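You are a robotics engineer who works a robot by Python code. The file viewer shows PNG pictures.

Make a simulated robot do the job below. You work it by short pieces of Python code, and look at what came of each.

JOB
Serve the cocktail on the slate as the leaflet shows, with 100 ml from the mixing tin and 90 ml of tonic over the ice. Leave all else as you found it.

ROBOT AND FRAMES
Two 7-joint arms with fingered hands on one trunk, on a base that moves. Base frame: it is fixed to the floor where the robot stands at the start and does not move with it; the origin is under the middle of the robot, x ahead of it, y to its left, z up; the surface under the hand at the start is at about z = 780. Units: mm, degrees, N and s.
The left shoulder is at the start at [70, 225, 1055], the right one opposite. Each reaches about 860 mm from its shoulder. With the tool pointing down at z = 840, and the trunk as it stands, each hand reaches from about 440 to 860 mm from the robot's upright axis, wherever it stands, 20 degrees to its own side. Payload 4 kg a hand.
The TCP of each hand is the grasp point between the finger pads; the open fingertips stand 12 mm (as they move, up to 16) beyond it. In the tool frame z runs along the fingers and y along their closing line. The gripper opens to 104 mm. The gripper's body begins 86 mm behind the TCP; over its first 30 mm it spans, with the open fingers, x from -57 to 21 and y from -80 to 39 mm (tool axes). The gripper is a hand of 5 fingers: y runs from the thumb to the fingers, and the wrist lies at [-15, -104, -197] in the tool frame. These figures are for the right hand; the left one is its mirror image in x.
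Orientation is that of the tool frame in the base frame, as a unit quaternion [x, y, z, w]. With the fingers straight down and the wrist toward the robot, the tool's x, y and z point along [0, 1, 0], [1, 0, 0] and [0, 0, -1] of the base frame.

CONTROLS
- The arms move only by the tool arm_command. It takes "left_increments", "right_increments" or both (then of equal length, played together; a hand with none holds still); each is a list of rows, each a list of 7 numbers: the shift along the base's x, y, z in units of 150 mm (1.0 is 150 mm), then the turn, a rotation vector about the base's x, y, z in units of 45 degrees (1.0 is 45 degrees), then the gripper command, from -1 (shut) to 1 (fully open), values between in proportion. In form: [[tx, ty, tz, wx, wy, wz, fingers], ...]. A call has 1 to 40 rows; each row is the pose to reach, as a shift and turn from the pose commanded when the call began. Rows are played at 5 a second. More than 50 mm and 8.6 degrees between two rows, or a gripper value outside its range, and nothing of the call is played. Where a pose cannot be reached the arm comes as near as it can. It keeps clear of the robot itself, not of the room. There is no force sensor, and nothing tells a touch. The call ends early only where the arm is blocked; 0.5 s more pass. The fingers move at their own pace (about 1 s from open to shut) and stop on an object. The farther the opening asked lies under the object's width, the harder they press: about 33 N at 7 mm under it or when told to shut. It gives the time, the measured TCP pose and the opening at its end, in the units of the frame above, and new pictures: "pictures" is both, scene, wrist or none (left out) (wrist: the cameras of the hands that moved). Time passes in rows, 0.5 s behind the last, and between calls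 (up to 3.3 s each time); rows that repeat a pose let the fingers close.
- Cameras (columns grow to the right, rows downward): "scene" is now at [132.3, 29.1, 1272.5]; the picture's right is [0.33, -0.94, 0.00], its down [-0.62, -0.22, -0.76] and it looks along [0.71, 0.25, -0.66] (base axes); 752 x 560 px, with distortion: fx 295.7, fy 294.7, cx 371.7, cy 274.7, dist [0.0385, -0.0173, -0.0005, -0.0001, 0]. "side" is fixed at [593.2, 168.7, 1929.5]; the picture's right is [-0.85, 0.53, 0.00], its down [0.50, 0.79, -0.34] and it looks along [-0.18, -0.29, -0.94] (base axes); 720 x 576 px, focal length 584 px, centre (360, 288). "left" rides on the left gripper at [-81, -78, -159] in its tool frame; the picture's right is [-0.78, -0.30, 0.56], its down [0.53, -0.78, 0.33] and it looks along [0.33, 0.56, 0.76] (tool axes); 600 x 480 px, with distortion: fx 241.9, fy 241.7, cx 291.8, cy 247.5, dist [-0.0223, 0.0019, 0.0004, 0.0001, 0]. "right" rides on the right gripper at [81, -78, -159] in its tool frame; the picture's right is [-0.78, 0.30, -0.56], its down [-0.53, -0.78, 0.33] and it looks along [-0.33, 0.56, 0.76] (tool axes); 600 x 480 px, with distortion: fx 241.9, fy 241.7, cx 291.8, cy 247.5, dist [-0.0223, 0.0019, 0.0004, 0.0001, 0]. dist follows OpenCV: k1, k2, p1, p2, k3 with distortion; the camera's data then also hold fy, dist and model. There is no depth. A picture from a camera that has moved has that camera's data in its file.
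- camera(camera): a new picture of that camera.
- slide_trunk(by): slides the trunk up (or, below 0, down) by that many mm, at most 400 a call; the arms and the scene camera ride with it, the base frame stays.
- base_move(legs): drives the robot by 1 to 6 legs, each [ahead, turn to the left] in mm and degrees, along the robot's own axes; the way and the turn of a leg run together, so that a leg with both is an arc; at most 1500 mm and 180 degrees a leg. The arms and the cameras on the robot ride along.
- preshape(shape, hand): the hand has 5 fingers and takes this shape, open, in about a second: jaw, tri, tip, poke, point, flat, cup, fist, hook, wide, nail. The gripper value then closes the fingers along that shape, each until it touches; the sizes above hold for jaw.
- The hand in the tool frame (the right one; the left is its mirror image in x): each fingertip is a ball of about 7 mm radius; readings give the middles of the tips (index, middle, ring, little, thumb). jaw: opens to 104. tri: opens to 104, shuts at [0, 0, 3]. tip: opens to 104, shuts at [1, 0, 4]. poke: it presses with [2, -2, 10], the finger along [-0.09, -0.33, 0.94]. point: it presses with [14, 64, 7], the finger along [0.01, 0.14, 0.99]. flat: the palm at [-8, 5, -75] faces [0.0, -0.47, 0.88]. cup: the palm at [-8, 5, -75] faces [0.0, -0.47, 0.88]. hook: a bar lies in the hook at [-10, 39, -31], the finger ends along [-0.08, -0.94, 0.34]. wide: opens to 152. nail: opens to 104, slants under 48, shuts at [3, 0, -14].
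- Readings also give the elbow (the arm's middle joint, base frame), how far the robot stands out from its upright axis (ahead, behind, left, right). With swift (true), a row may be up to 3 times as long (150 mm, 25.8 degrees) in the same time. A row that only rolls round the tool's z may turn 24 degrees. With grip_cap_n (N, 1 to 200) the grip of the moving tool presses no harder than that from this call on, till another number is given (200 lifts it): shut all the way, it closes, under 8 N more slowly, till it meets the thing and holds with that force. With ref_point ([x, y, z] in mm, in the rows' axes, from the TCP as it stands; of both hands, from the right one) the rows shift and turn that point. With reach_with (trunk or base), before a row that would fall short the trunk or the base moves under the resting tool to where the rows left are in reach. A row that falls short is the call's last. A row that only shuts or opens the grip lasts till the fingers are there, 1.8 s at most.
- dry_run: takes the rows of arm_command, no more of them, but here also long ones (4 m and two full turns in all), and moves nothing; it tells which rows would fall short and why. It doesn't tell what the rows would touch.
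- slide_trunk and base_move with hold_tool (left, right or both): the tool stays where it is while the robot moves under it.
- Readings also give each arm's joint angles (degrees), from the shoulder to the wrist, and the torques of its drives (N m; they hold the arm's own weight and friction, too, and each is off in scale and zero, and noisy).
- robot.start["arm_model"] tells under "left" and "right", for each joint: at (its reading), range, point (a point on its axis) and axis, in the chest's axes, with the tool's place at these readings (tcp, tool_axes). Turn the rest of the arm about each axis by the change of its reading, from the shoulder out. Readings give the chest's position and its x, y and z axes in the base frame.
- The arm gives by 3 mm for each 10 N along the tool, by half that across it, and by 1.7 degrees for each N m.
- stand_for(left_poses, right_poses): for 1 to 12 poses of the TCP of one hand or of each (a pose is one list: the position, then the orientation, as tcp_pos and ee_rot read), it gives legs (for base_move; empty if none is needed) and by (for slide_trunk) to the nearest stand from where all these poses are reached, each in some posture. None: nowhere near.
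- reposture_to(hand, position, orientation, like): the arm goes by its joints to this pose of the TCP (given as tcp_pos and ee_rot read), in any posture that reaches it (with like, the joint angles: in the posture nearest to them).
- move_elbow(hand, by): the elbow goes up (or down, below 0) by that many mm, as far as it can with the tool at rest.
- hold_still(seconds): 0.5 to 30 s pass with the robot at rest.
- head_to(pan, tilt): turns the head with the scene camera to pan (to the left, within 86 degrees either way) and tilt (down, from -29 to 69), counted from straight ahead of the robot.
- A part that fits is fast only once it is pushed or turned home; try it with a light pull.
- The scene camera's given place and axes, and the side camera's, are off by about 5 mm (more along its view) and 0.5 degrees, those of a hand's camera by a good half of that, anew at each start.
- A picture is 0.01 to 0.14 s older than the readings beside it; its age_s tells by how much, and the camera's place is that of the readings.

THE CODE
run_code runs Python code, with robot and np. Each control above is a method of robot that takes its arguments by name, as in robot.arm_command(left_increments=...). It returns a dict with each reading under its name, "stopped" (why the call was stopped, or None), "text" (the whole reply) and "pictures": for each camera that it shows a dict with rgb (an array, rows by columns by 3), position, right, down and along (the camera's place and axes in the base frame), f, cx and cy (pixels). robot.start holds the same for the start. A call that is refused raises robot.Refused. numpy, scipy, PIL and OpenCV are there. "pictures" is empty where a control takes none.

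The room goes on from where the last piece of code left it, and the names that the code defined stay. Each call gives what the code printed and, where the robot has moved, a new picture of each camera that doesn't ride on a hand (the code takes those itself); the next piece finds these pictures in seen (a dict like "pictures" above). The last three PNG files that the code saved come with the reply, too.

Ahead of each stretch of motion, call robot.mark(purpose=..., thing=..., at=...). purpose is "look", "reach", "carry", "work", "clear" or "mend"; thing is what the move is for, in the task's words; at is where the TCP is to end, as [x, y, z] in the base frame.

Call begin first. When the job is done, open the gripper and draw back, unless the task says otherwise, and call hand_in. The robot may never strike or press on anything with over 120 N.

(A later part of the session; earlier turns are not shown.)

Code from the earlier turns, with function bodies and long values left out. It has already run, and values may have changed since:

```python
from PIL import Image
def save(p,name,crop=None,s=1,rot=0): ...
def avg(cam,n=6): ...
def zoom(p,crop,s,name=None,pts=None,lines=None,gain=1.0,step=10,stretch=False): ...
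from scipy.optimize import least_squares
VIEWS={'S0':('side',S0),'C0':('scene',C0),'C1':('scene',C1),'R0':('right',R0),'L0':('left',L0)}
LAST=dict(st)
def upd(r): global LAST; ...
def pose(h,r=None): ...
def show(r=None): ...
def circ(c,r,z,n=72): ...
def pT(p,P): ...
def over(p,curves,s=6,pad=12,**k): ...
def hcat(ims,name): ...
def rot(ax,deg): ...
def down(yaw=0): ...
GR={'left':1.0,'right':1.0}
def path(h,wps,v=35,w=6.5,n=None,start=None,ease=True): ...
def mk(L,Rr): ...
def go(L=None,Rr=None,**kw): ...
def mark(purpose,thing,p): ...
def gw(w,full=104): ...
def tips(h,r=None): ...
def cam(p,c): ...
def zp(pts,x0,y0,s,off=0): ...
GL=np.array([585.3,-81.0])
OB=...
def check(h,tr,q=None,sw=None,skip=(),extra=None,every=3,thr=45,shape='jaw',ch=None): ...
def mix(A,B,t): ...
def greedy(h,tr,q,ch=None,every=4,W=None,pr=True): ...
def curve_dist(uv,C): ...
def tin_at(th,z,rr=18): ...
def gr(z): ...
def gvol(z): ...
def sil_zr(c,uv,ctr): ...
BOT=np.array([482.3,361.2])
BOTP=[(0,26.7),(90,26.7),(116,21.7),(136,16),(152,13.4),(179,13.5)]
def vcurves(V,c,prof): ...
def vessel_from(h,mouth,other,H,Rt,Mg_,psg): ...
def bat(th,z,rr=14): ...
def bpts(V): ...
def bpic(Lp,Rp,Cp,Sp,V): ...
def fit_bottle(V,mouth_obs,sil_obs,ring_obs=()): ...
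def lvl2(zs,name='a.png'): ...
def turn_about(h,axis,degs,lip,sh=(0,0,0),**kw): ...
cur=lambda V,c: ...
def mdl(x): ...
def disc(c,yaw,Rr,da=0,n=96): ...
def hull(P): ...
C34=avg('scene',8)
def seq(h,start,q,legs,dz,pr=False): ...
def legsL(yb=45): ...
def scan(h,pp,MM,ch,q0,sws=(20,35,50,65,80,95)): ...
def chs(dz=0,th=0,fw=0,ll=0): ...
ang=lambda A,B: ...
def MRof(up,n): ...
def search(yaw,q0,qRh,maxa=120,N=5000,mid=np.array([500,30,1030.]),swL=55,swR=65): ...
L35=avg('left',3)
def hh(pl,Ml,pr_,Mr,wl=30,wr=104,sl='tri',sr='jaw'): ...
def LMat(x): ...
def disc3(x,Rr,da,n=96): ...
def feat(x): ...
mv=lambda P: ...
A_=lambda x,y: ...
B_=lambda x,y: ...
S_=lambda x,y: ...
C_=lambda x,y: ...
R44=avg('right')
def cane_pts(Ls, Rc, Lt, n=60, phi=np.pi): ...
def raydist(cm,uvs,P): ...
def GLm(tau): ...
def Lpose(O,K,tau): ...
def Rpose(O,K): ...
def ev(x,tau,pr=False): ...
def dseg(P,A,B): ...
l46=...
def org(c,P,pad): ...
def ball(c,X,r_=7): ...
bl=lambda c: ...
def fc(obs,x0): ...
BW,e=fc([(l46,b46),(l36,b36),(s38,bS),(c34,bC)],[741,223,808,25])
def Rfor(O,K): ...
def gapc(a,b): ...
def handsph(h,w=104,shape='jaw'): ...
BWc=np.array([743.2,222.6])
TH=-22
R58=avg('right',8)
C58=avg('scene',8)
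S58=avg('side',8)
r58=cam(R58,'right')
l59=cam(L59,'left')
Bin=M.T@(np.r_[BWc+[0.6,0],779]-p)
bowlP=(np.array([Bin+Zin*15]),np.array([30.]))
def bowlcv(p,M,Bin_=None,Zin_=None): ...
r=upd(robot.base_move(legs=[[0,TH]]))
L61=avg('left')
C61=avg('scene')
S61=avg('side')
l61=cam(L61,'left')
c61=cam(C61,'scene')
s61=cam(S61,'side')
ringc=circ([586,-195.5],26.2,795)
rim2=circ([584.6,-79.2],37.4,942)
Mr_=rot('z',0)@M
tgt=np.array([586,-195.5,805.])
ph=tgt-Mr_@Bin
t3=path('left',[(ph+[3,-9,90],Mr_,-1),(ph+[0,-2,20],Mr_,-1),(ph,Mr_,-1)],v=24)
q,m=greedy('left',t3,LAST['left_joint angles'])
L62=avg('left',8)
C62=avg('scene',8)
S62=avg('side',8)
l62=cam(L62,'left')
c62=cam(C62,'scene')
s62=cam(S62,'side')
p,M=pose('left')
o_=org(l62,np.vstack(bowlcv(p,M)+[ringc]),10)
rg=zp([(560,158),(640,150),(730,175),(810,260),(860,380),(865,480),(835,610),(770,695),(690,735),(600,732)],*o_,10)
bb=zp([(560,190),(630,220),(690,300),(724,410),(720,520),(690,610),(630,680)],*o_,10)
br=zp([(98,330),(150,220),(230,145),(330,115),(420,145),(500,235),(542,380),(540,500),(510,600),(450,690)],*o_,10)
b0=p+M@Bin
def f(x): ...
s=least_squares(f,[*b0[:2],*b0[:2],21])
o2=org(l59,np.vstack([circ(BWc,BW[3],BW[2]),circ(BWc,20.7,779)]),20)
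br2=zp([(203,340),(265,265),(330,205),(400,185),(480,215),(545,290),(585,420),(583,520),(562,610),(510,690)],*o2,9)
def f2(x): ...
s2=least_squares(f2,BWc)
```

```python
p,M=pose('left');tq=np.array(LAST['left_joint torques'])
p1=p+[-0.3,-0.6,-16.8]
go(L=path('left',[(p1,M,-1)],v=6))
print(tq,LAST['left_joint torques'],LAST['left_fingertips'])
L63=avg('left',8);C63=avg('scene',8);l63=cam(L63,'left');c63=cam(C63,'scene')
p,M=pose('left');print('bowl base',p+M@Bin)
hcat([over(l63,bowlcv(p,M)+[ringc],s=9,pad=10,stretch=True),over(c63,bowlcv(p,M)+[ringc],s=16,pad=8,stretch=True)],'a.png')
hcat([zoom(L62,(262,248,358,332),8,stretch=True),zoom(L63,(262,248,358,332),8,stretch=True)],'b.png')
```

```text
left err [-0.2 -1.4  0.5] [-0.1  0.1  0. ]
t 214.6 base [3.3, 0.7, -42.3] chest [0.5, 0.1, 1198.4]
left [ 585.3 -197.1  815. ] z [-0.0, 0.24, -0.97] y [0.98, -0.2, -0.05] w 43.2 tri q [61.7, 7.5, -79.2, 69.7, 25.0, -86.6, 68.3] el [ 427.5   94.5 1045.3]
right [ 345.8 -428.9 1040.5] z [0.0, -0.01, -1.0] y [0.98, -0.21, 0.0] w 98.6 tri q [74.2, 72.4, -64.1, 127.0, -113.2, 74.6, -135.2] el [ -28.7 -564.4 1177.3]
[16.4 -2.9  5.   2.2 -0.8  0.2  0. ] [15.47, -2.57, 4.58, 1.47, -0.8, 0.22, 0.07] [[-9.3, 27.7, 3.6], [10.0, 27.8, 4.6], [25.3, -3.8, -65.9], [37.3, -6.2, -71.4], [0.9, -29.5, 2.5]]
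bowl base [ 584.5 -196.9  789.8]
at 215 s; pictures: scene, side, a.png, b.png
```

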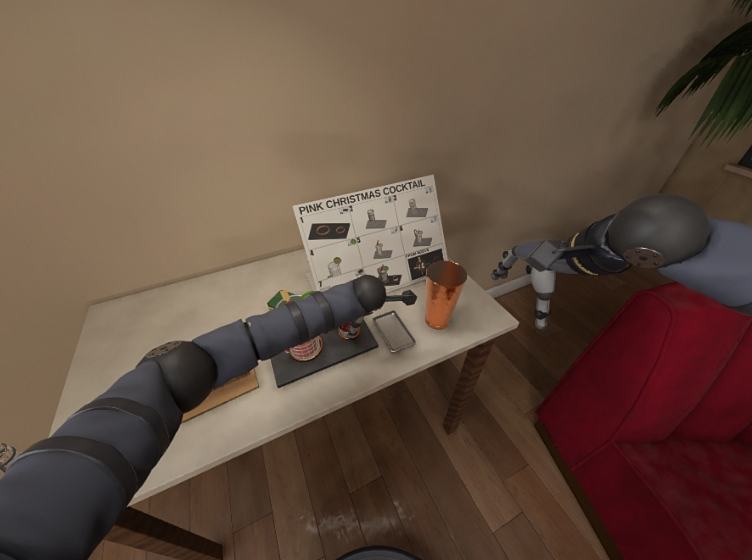

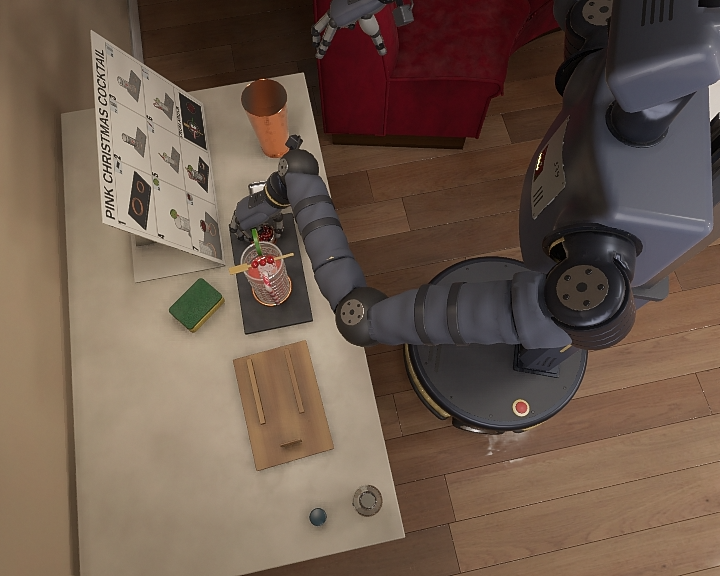

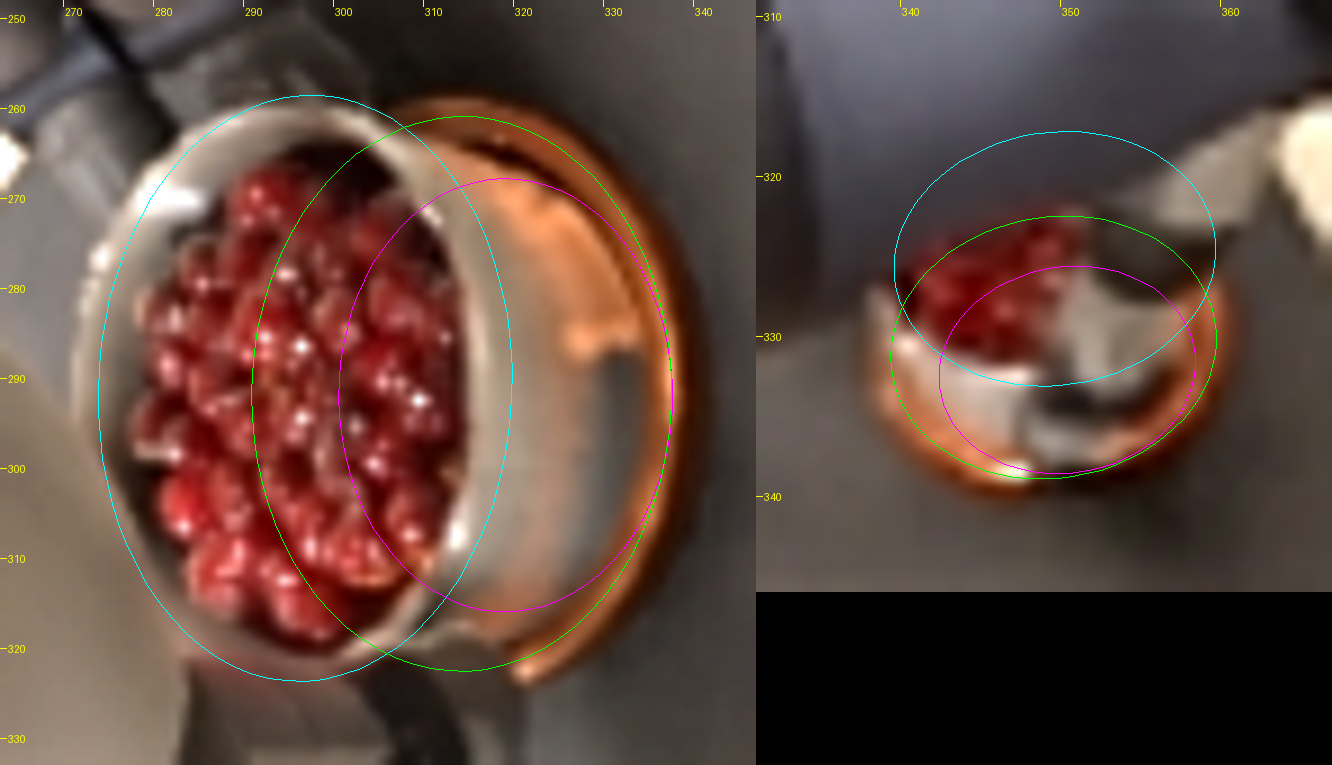

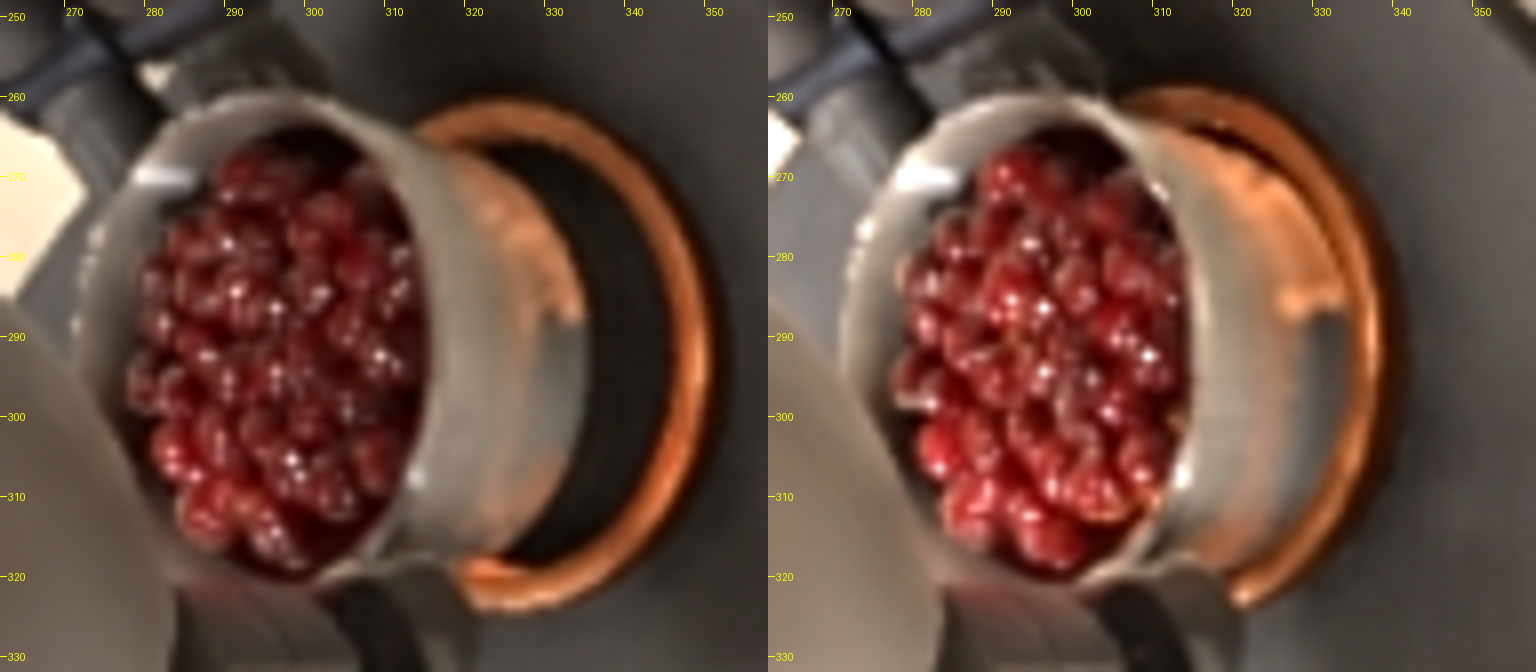

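```python
p,M=pose('left');g3=gw(64)
pre=[(p,M,g3),(p+[0,0,5],M,g3),(p+[0,-2,18],M,g3)]
GR['left']=g3;Me=rot('z',-10)@rot('l',-12)@M
t4=pre+path('left',[(p+[-3,-8,48],M,g3),([540,-212,925],mix(M,Me,.5),gw(80)),([490,-200,985],Me,1)],v=30,start=(p+[0,-2,18],M));GR['left']=-1
q,m=greedy('left',t4,LAST['left_joint angles']);print(len(t4),m);check('left',t4,every=2,shape='tri',skip=('table',))
print(hh(t4[-1][0],Me,*pose('right'),104,104,'tri','tri'))
print(robot.dry_run(**mk(t4,None))['text'][:60])
```

```text
0 [ 62.   7. -79.  69.  25. -87.  68.] sw 68 mg 28 el [ 428.   94. 1045.]
4 [ 65.   7. -77.  72.  27. -91.  67.] sw 68 mg 24 el [ 435.   90. 1062.]
8 [  70.    9.  -78.   94.   25. -105.   70.] sw 70 mg 10 el [ 448.   96. 1088.]
11 [  72.   10.  -78.  104.   25. -112.   72.] sw 71 mg 3 el [ 453.   99. 1100.]
12 3.0147454310447017
0 [ 585. -197.  815.] q [ 62.   7. -79.  69.  25. -87.  68.] mg 28 e 0 el [ 429.   94. 1046.] {'slate': 0, 'lime': 26}
2 [ 585. -199.  833.] q [ 63.   7. -79.  71.  26. -89.  68.] mg 26 e 0 el [ 432.   94. 1053.] {'slate': 18, 'lime': 27}
4 [ 584. -204.  855.] q [ 65.   7. -78.  72.  27. -91.  67.] mg 24 e 0 el [ 436.   91. 1063.] {'slate': 40, 'lime': 33}
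6 [ 558. -211.  904.] q [ 67.   8. -77.  83.  26. -98.  68.] mg 17 e 0 el [ 442.   94. 1075.] {'lime': 33}
8 [ 523. -210.  947.] q [  69.    9.  -77.   94.   24. -106.   69.] mg 9 e 0 el [ 446.   96. 1083.] {}
10 [ 494. -201.  981.] q [  70.    9.  -77.  103.   23. -112.   70.] mg 3 e 0 el [ 449.   98. 1089.] {}
11 [ 490. -200.  985.] q [  70.    9.  -76.  104.   23. -113.   70.] mg 2 e 0 el [ 450.   98. 1090.] {}
worst {'glass': (45, 0), 'leaf': (50, 0), 'slate': (0, 0), 'lime': (26, 0), 'tray': (55, 0), 'pick': (48, 0)}
75.0
every row is in reach
left fingertips at the last pose, as n
at 215 s; pictures: scene, side
```

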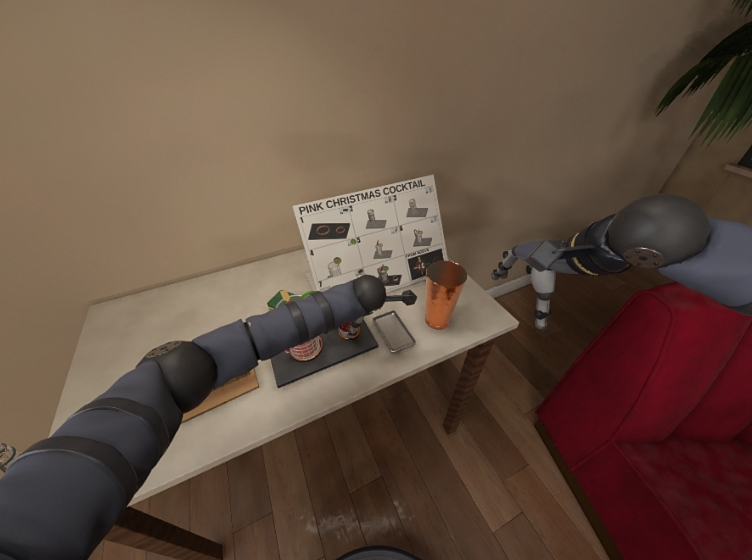

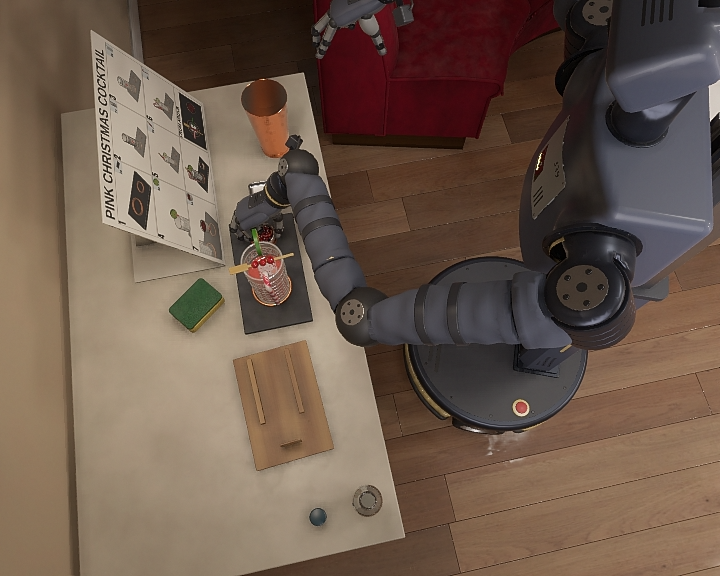

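```python
GR['left']=g3;Me=rot('l',-15)@down(-35)
t4=pre+path('left',[(p+[-3,-8,48],M,g3),([535,-218,925],mix(M,Me,.3),gw(76)),([465,-205,1000],Me,1)],v=30,start=(p+[0,-2,18],M));GR['left']=-1
q,m=greedy('left',t4,LAST['left_joint angles'],pr=False);print(len(t4),m,q.round(0));check('left',t4,every=0,shape='tri',skip=('table',))
t=robot.dry_run(**mk(t4,None))['text'];print(t[:60])
cl_=[min(int((OB[k](handsph('left',(g+1)*52,'tri')[0]@MM.T+pp)-handsph('left',30,'tri')[1]).min()) for k in('lime','pick','glass','cane','tin')) for pp,MM,g in t4];print(cl_)
if 'every row' in t and min(cl_)>18:
    mark('clear','bowl of seeds',t4[-1][0])
    go(L=t4)
    L64=avg('left',8);C64=avg('scene',8);S64=avg('side',8);R64=avg('right',8);l64=cam(L64,'left');c64=cam(C64,'scene');s64=cam(S64,'side');r64=cam(R64,'right')
    save(L64,'a.png');zoom(S64,(215,205,320,335),7,'b.png');zoom(C64,(255,280,385,390),8,'c.png')
```

```text
13 14.932720582011115 [  70.   17.  -76.  117.   25. -100.   67.]
worst {'glass': (45, 0), 'leaf': (50, 0), 'slate': (0, 0), 'lime': (26, 0), 'tray': (55, 0), 'pick': (48, 0)}
every row is in reach
left fingertips at the last pose, as n
[26, 26, 27, 28, 33, 31, 35, 47, 64, 85, 100, 111, 114]
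left err [-0.2  1.5 -0.3] [ 0.1 -0.3 -0.1]
t 218.5 base [3.3, 0.7, -42.3] chest [0.5, 1.3, 1200.8]
left [ 464.8 -203.5  999.7] z [0.26, 0.0, -0.96] y [0.79, -0.57, 0.22] w 103.1 tri q [69.6, 17.4, -76.1, 117.0, 24.3, -100.0, 67.1] el [ 459.8  144.  1090.8]
right [ 345.8 -429.  1040.2] z [0.0, -0.0, -1.0] y [0.98, -0.21, 0.0] w 98.6 tri q [74.0, 72.5, -64.3, 127.1, -113.5, 74.4, -135.1] el [ -29.6 -568.1 1177.7]
at 219 s; pictures: scene, side, a.png, b.png, c.png
```

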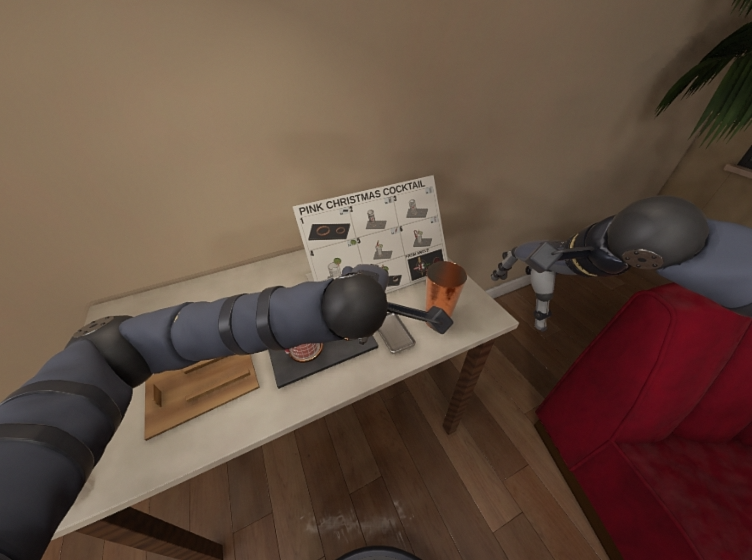

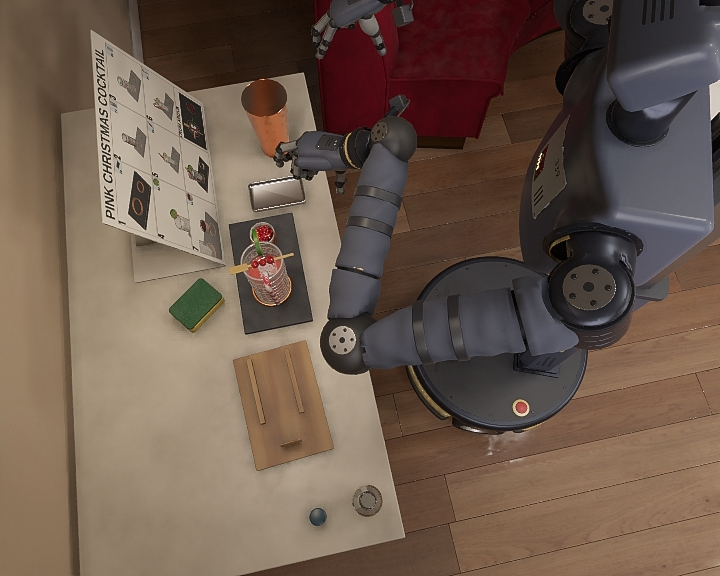

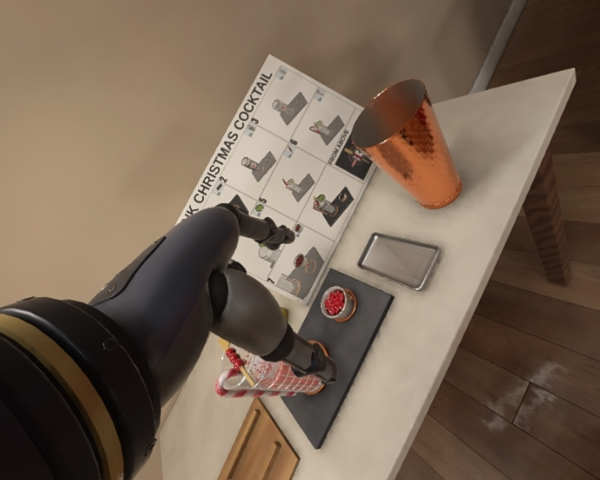

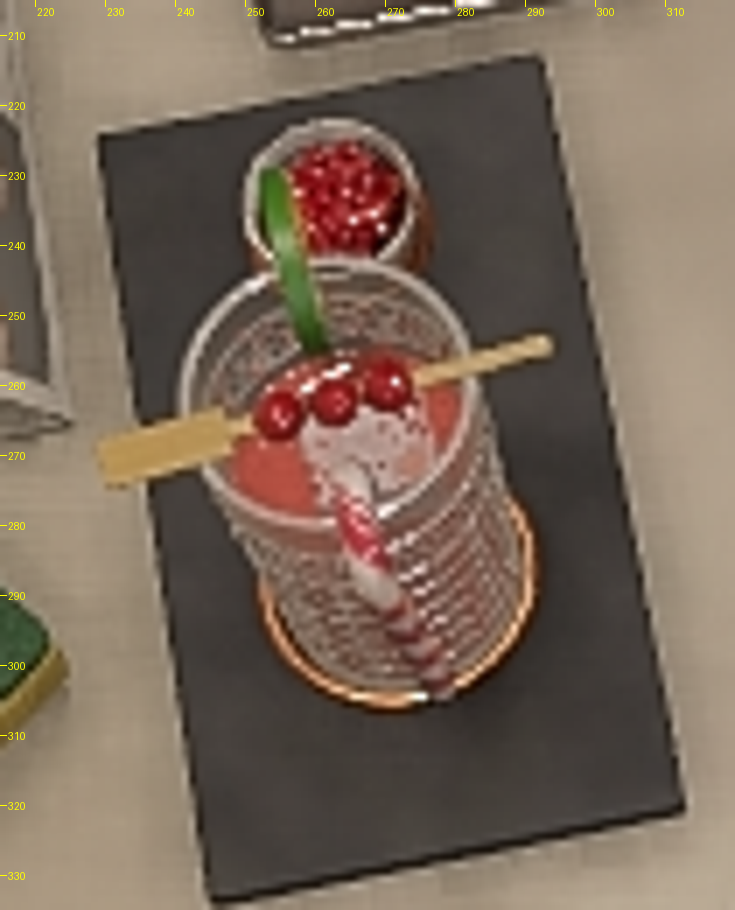

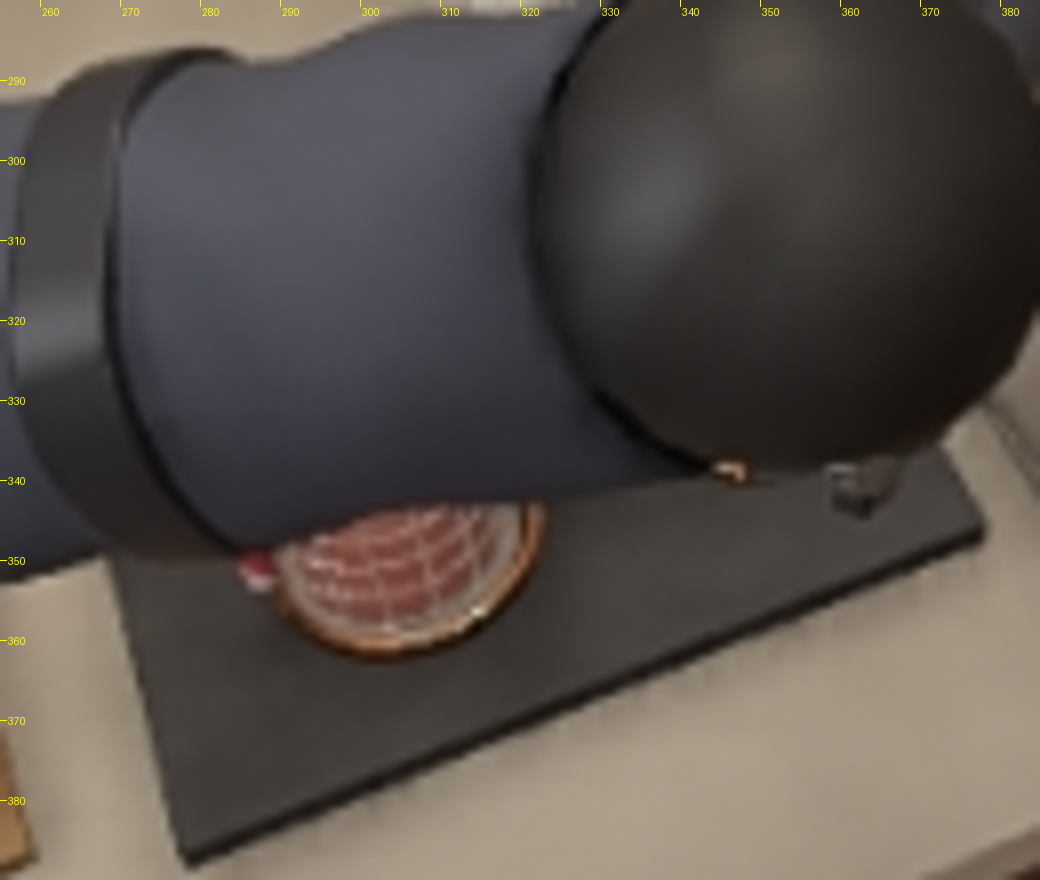

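```python
S0_=VIEWS['S0'][1]
hcat([zoom(S0_,(55,60,420,560),1.9),zoom(S64,(55,60,420,560),1.9)],'a.png')
hcat([Image.fromarray(L61['rgb']).crop((440,0,570,130)).resize((780,780),Image.BICUBIC).rotate(-42,Image.BICUBIC),Image.fromarray(L61['rgb']).crop((375,115,475,215)).resize((780,780),Image.BICUBIC).rotate(-42,Image.BICUBIC)],'b.png')
bc=[circ([586,-195],25.2,817.8),circ([586,-195.3],26.5,794.5)]
ims=[over(l64,bc,s=12,pad=8,stretch=True),over(s64,bc,s=14,pad=6,stretch=True)]
try: ims.append(over(r64,bc,s=12,pad=8,stretch=True))
except Exception as e: print(e)
hcat(ims,'c.png')
```

```text
at 219 s; pictures: a.png, b.png, c.png
```

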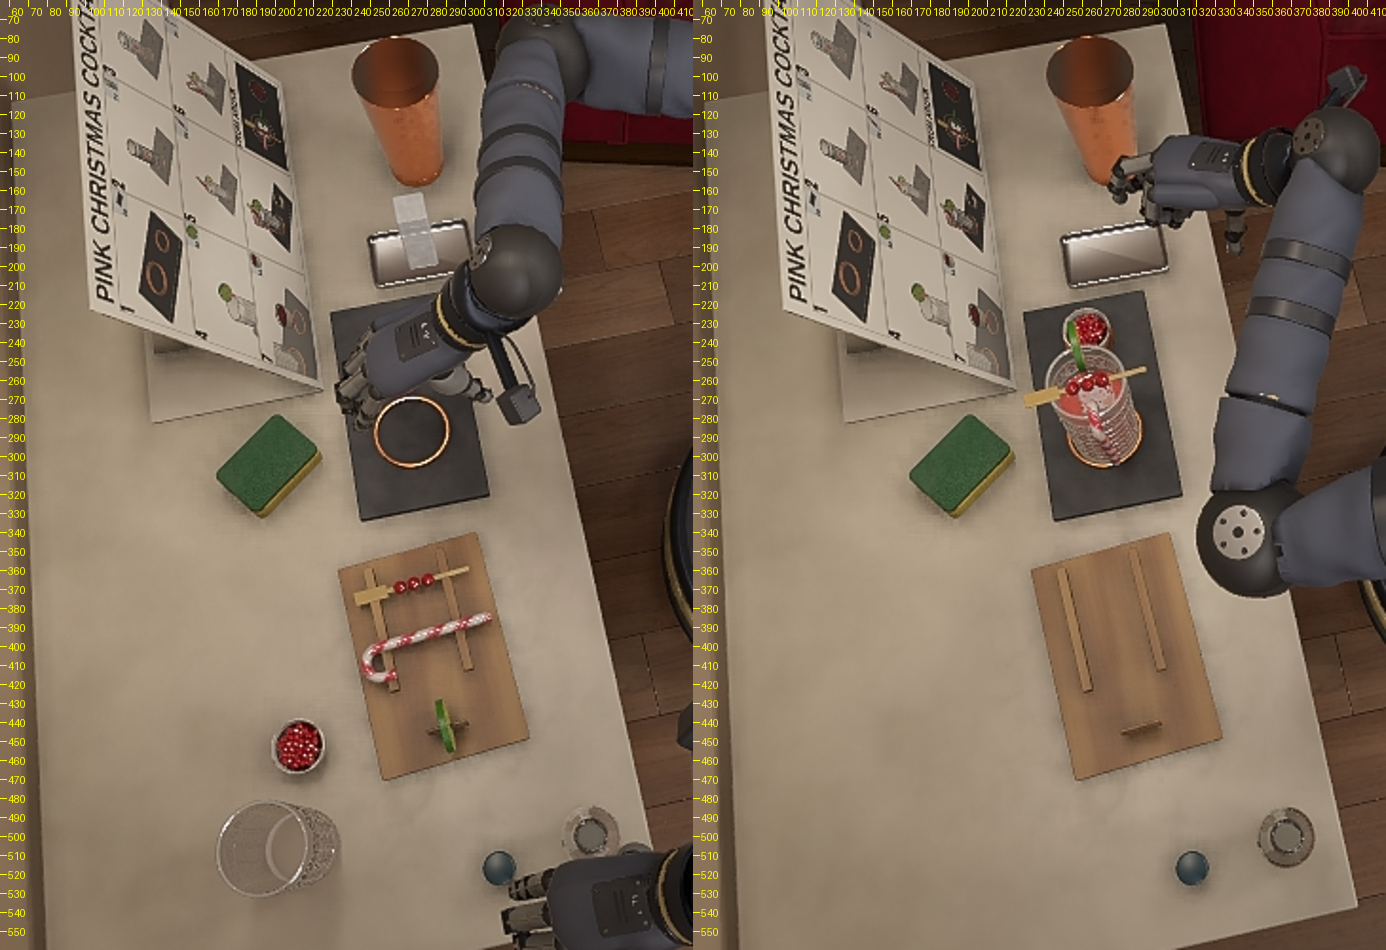

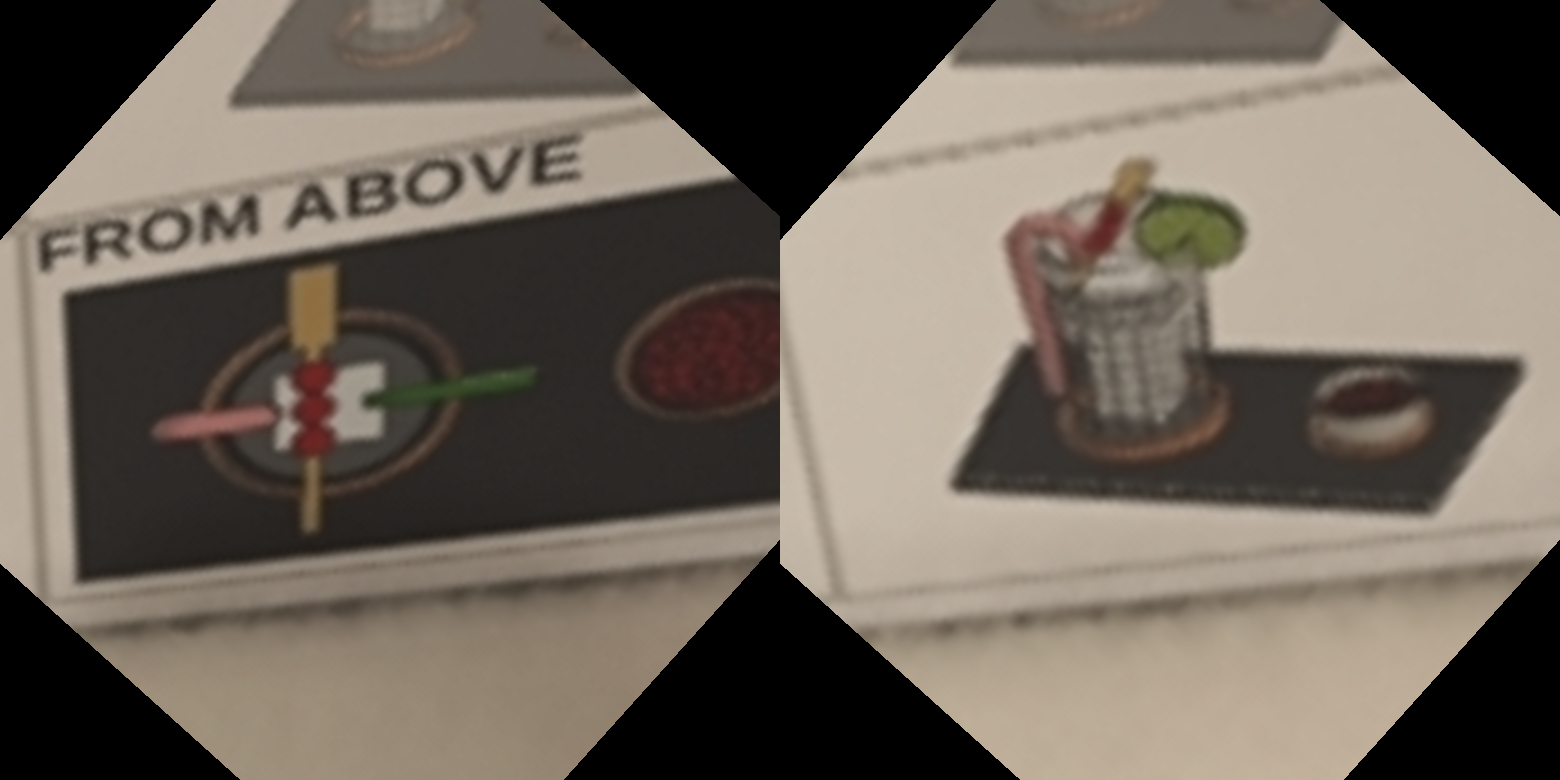

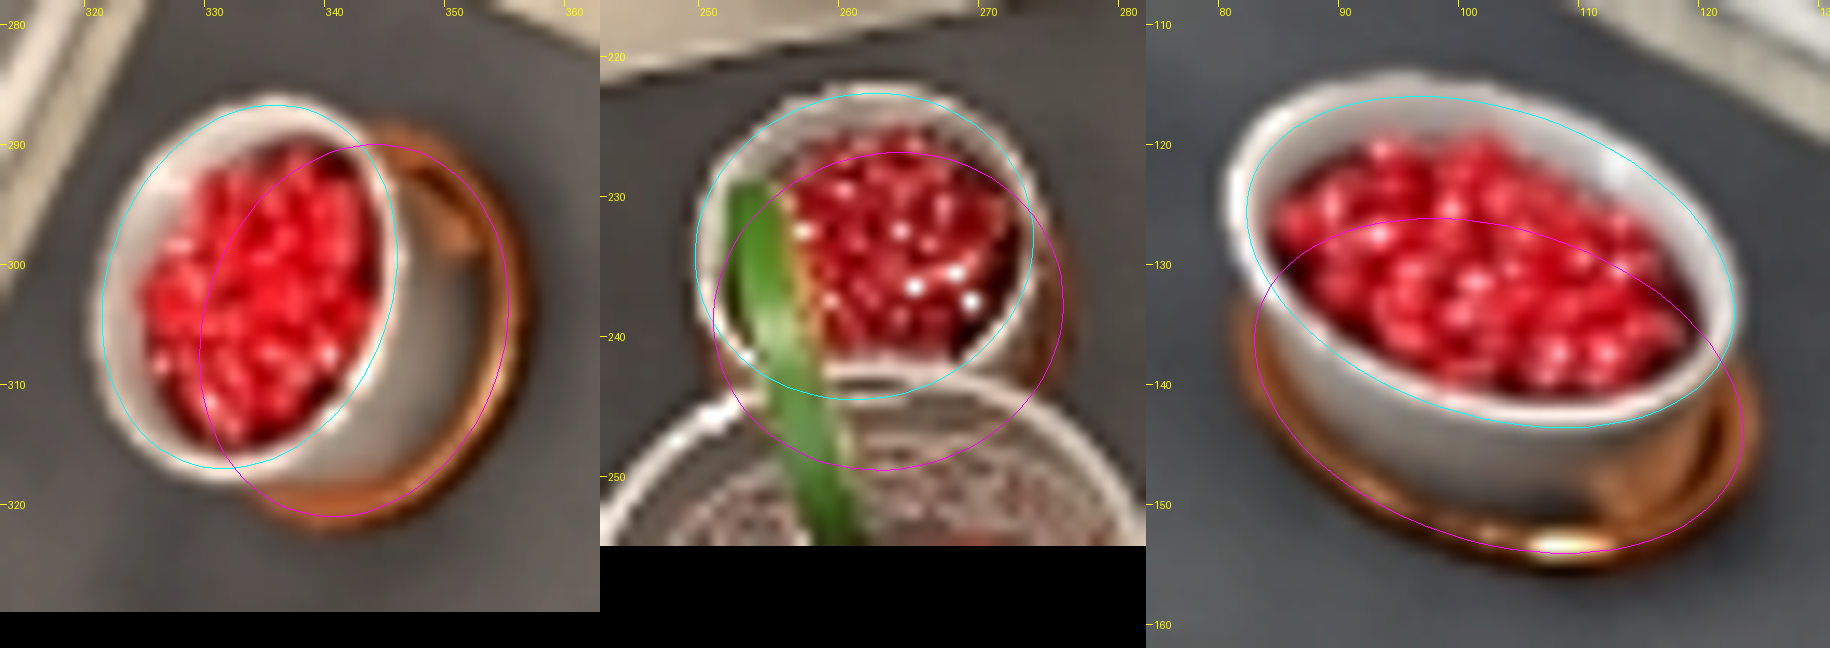

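```python
ol=org(l64,np.vstack(bc),8);os_=org(s64,np.vstack(bc),6);orr=org(r64,np.vstack(bc),8)
bl_=zp([(97,320),(120,215),(185,135),(275,103),(350,135),(395,220),(393,310),(360,390),(300,448),(220,474),(150,448),(108,390)],*ol,12)
bs_=zp([(703,240),(725,170),(790,115),(875,90),(960,105),(1020,160),(1036,230),(1012,305),(720,320)],*os_,14,600)
br_=zp([(1238,190),(1275,120),(1400,80),(1520,100),(1640,175),(1725,290),(1700,375),(1580,412),(1450,390),(1330,325),(1265,260)],*orr,12,1146)
def f(x):
    A=rot('a',x[4])@rot('l',x[5]);C=circ([0,0],x[3],0,200)@A.T+x[:3]
    return np.concatenate([curve_dist(np.array(pts),pT(cm,C)) for cm,pts in((l64,bl_),(s64,bs_),(r64,br_))])
s=least_squares(f,[586,-195,818,25.2,0.1,0.1]);print('bowl rim',s.x,np.sqrt(np.mean(s.fun**2)))
save(R64,'a.png')
Lr=pT(r64,np.vstack([circ(GL,62,790),circ(GL,62,968)]));cr=(max(0,int(Lr[:,0].min())),max(0,int(Lr[:,1].min())),int(Lr[:,0].max()),int(Lr[:,1].max()));print(cr)
zoom(R64,cr,8,'b.png',lines=[pT(r64,circ([584.6,-79.2],37.4,942))])
zoom(L64,(205,335,345,410),8,'c.png',lines=[pT(l64,circ([584.6,-79.2],37.4,942))])
```

```text
bowl rim [ 585.  -194.7  820.2   25.1    1.8    0.6] 0.47659947298230954
(0, 0, 70, 136)
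at 219 s; pictures: a.png, b.png, c.png
```

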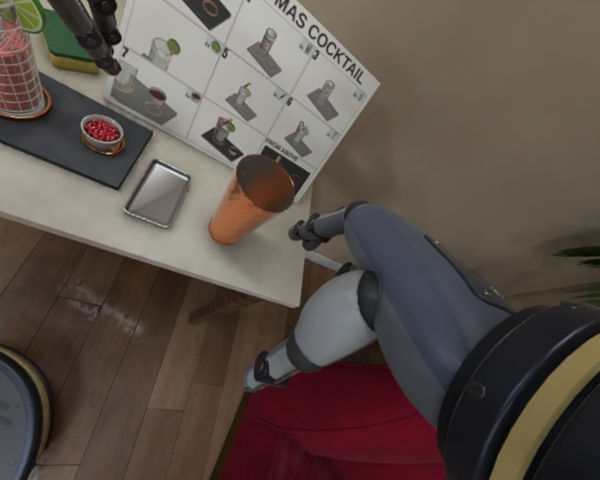

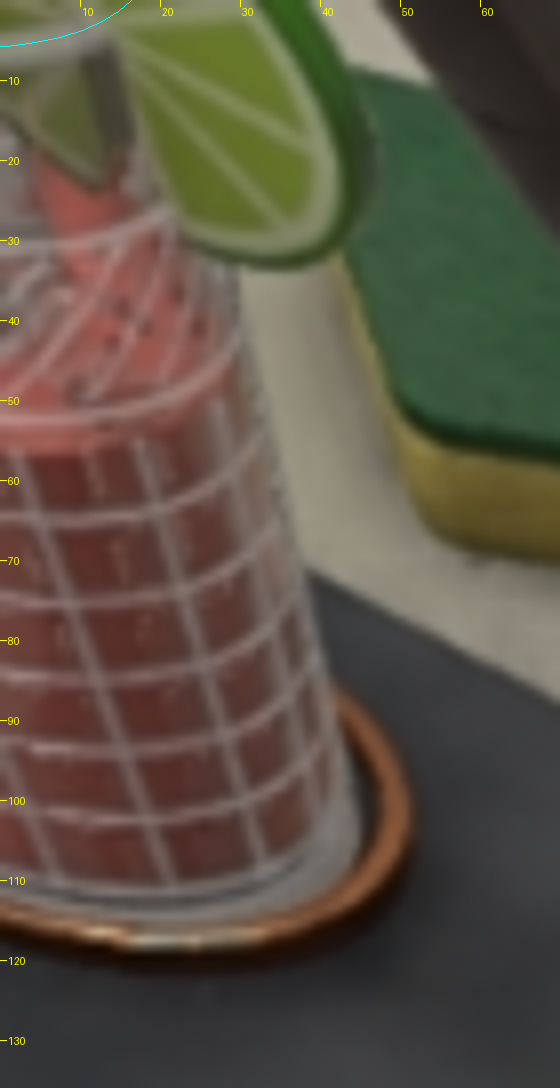

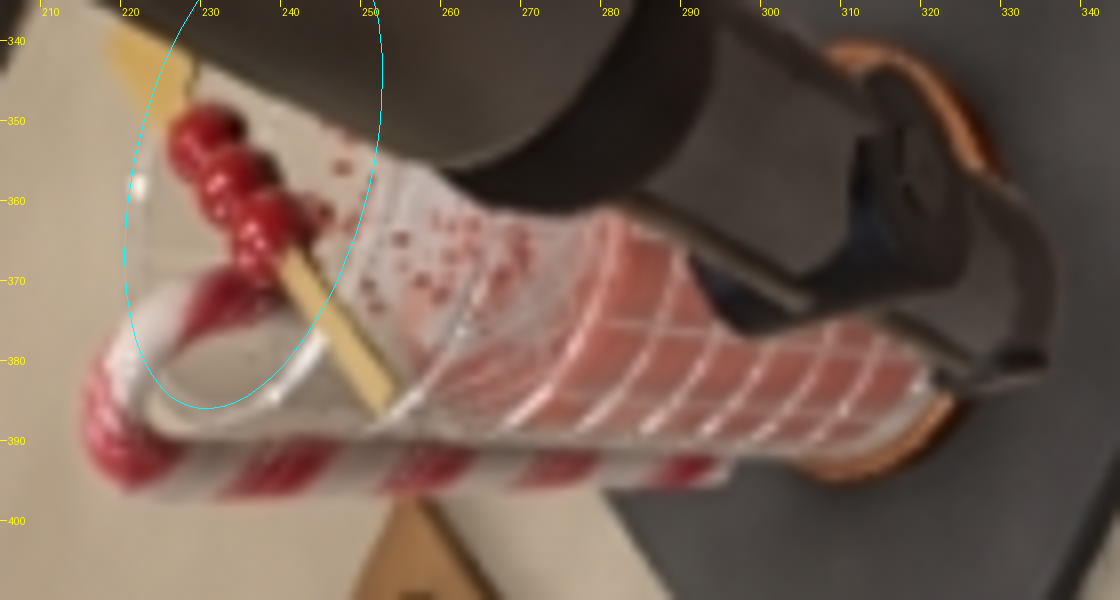

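```python
G2=[584.6,-79.6]
ln=lambda c:[pT(c,circ(G2,gr(z),z,120)) for z in(878,882,886)]
hcat([zoom(R58,(115,150,195,215),10,lines=ln(r58)),zoom(R64,(0,30,50,80),13,lines=ln(r64))],'a.png')
print([(z,np.round(gvol(z),1)) for z in(847.5,878,882,886)])
S65=avg('side',8)
d=np.abs(S65['rgb'].astype(float)-S64['rgb'].astype(float))[205:335,215:320].mean(2);print('change',d.mean().round(2),d.max().round(1))
d=np.abs(S65['rgb'].astype(float)-S58['rgb'].astype(float))[245:335,215:320].mean(2);print('since the cane was hung',d.mean().round(2),d.max().round(1))
```

```text
[(847.5, np.float64(101.2)), (878, np.float64(180.8)), (882, np.float64(191.6)), (886, np.float64(202.6))]
change 0.31 2.0
since the cane was hung 2.34 98.7
at 219 s; pictures: a.png
```

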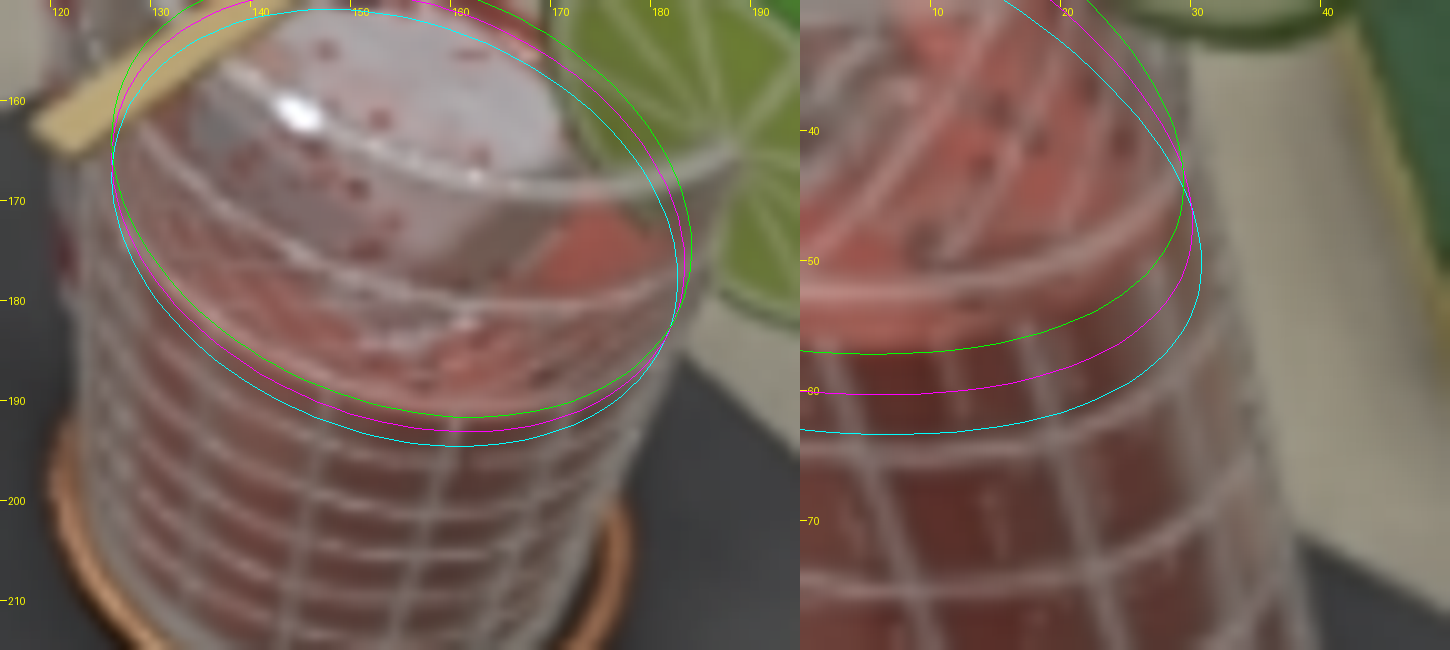

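```python
ln2=lambda c,g:[pT(c,circ(g,gr(z),z,120))[40:100] for z in(882,886)]
hcat([zoom(R44,(158,95,240,175),8,stretch=True),zoom(R64,(0,20,55,100),8,stretch=True),zoom(R58,(118,160,190,225),8,stretch=True)],'a.png')
hcat([zoom(C34,(378,250,428,312),11,stretch=True),zoom(C58,(375,295,425,357),11,stretch=True),zoom(C61,(275,305,325,367),11,stretch=True)],'b.png')
l35=cam(L35,'left');l46_=l46
def bvol(z,wall=1.6,floor=784):
    zz=np.linspace(floor,z,200);return np.trapezoid(np.pi*(np.interp(zz-779,*zip(*BOTP))-wall)**2,zz)/1000
print([(z,round(bvol(z),1)) for z in(835,840,845,850,880,890,900)])
hcat([over(c,[circ(BOT,25.1,z) for z in(835,845)],s=sc,pad=14,stretch=True) for c,sc in((l35,8),(l46,9))],'c.png')
```

```text
[(835, np.float64(100.9)), (840, np.float64(110.8)), (845, np.float64(120.7)), (850, np.float64(130.6)), (880, np.float64(188.2)), (890, np.float64(203.5)), (900, np.float64(216.0))]
at 219 s; pictures: a.png, b.png, c.png
```

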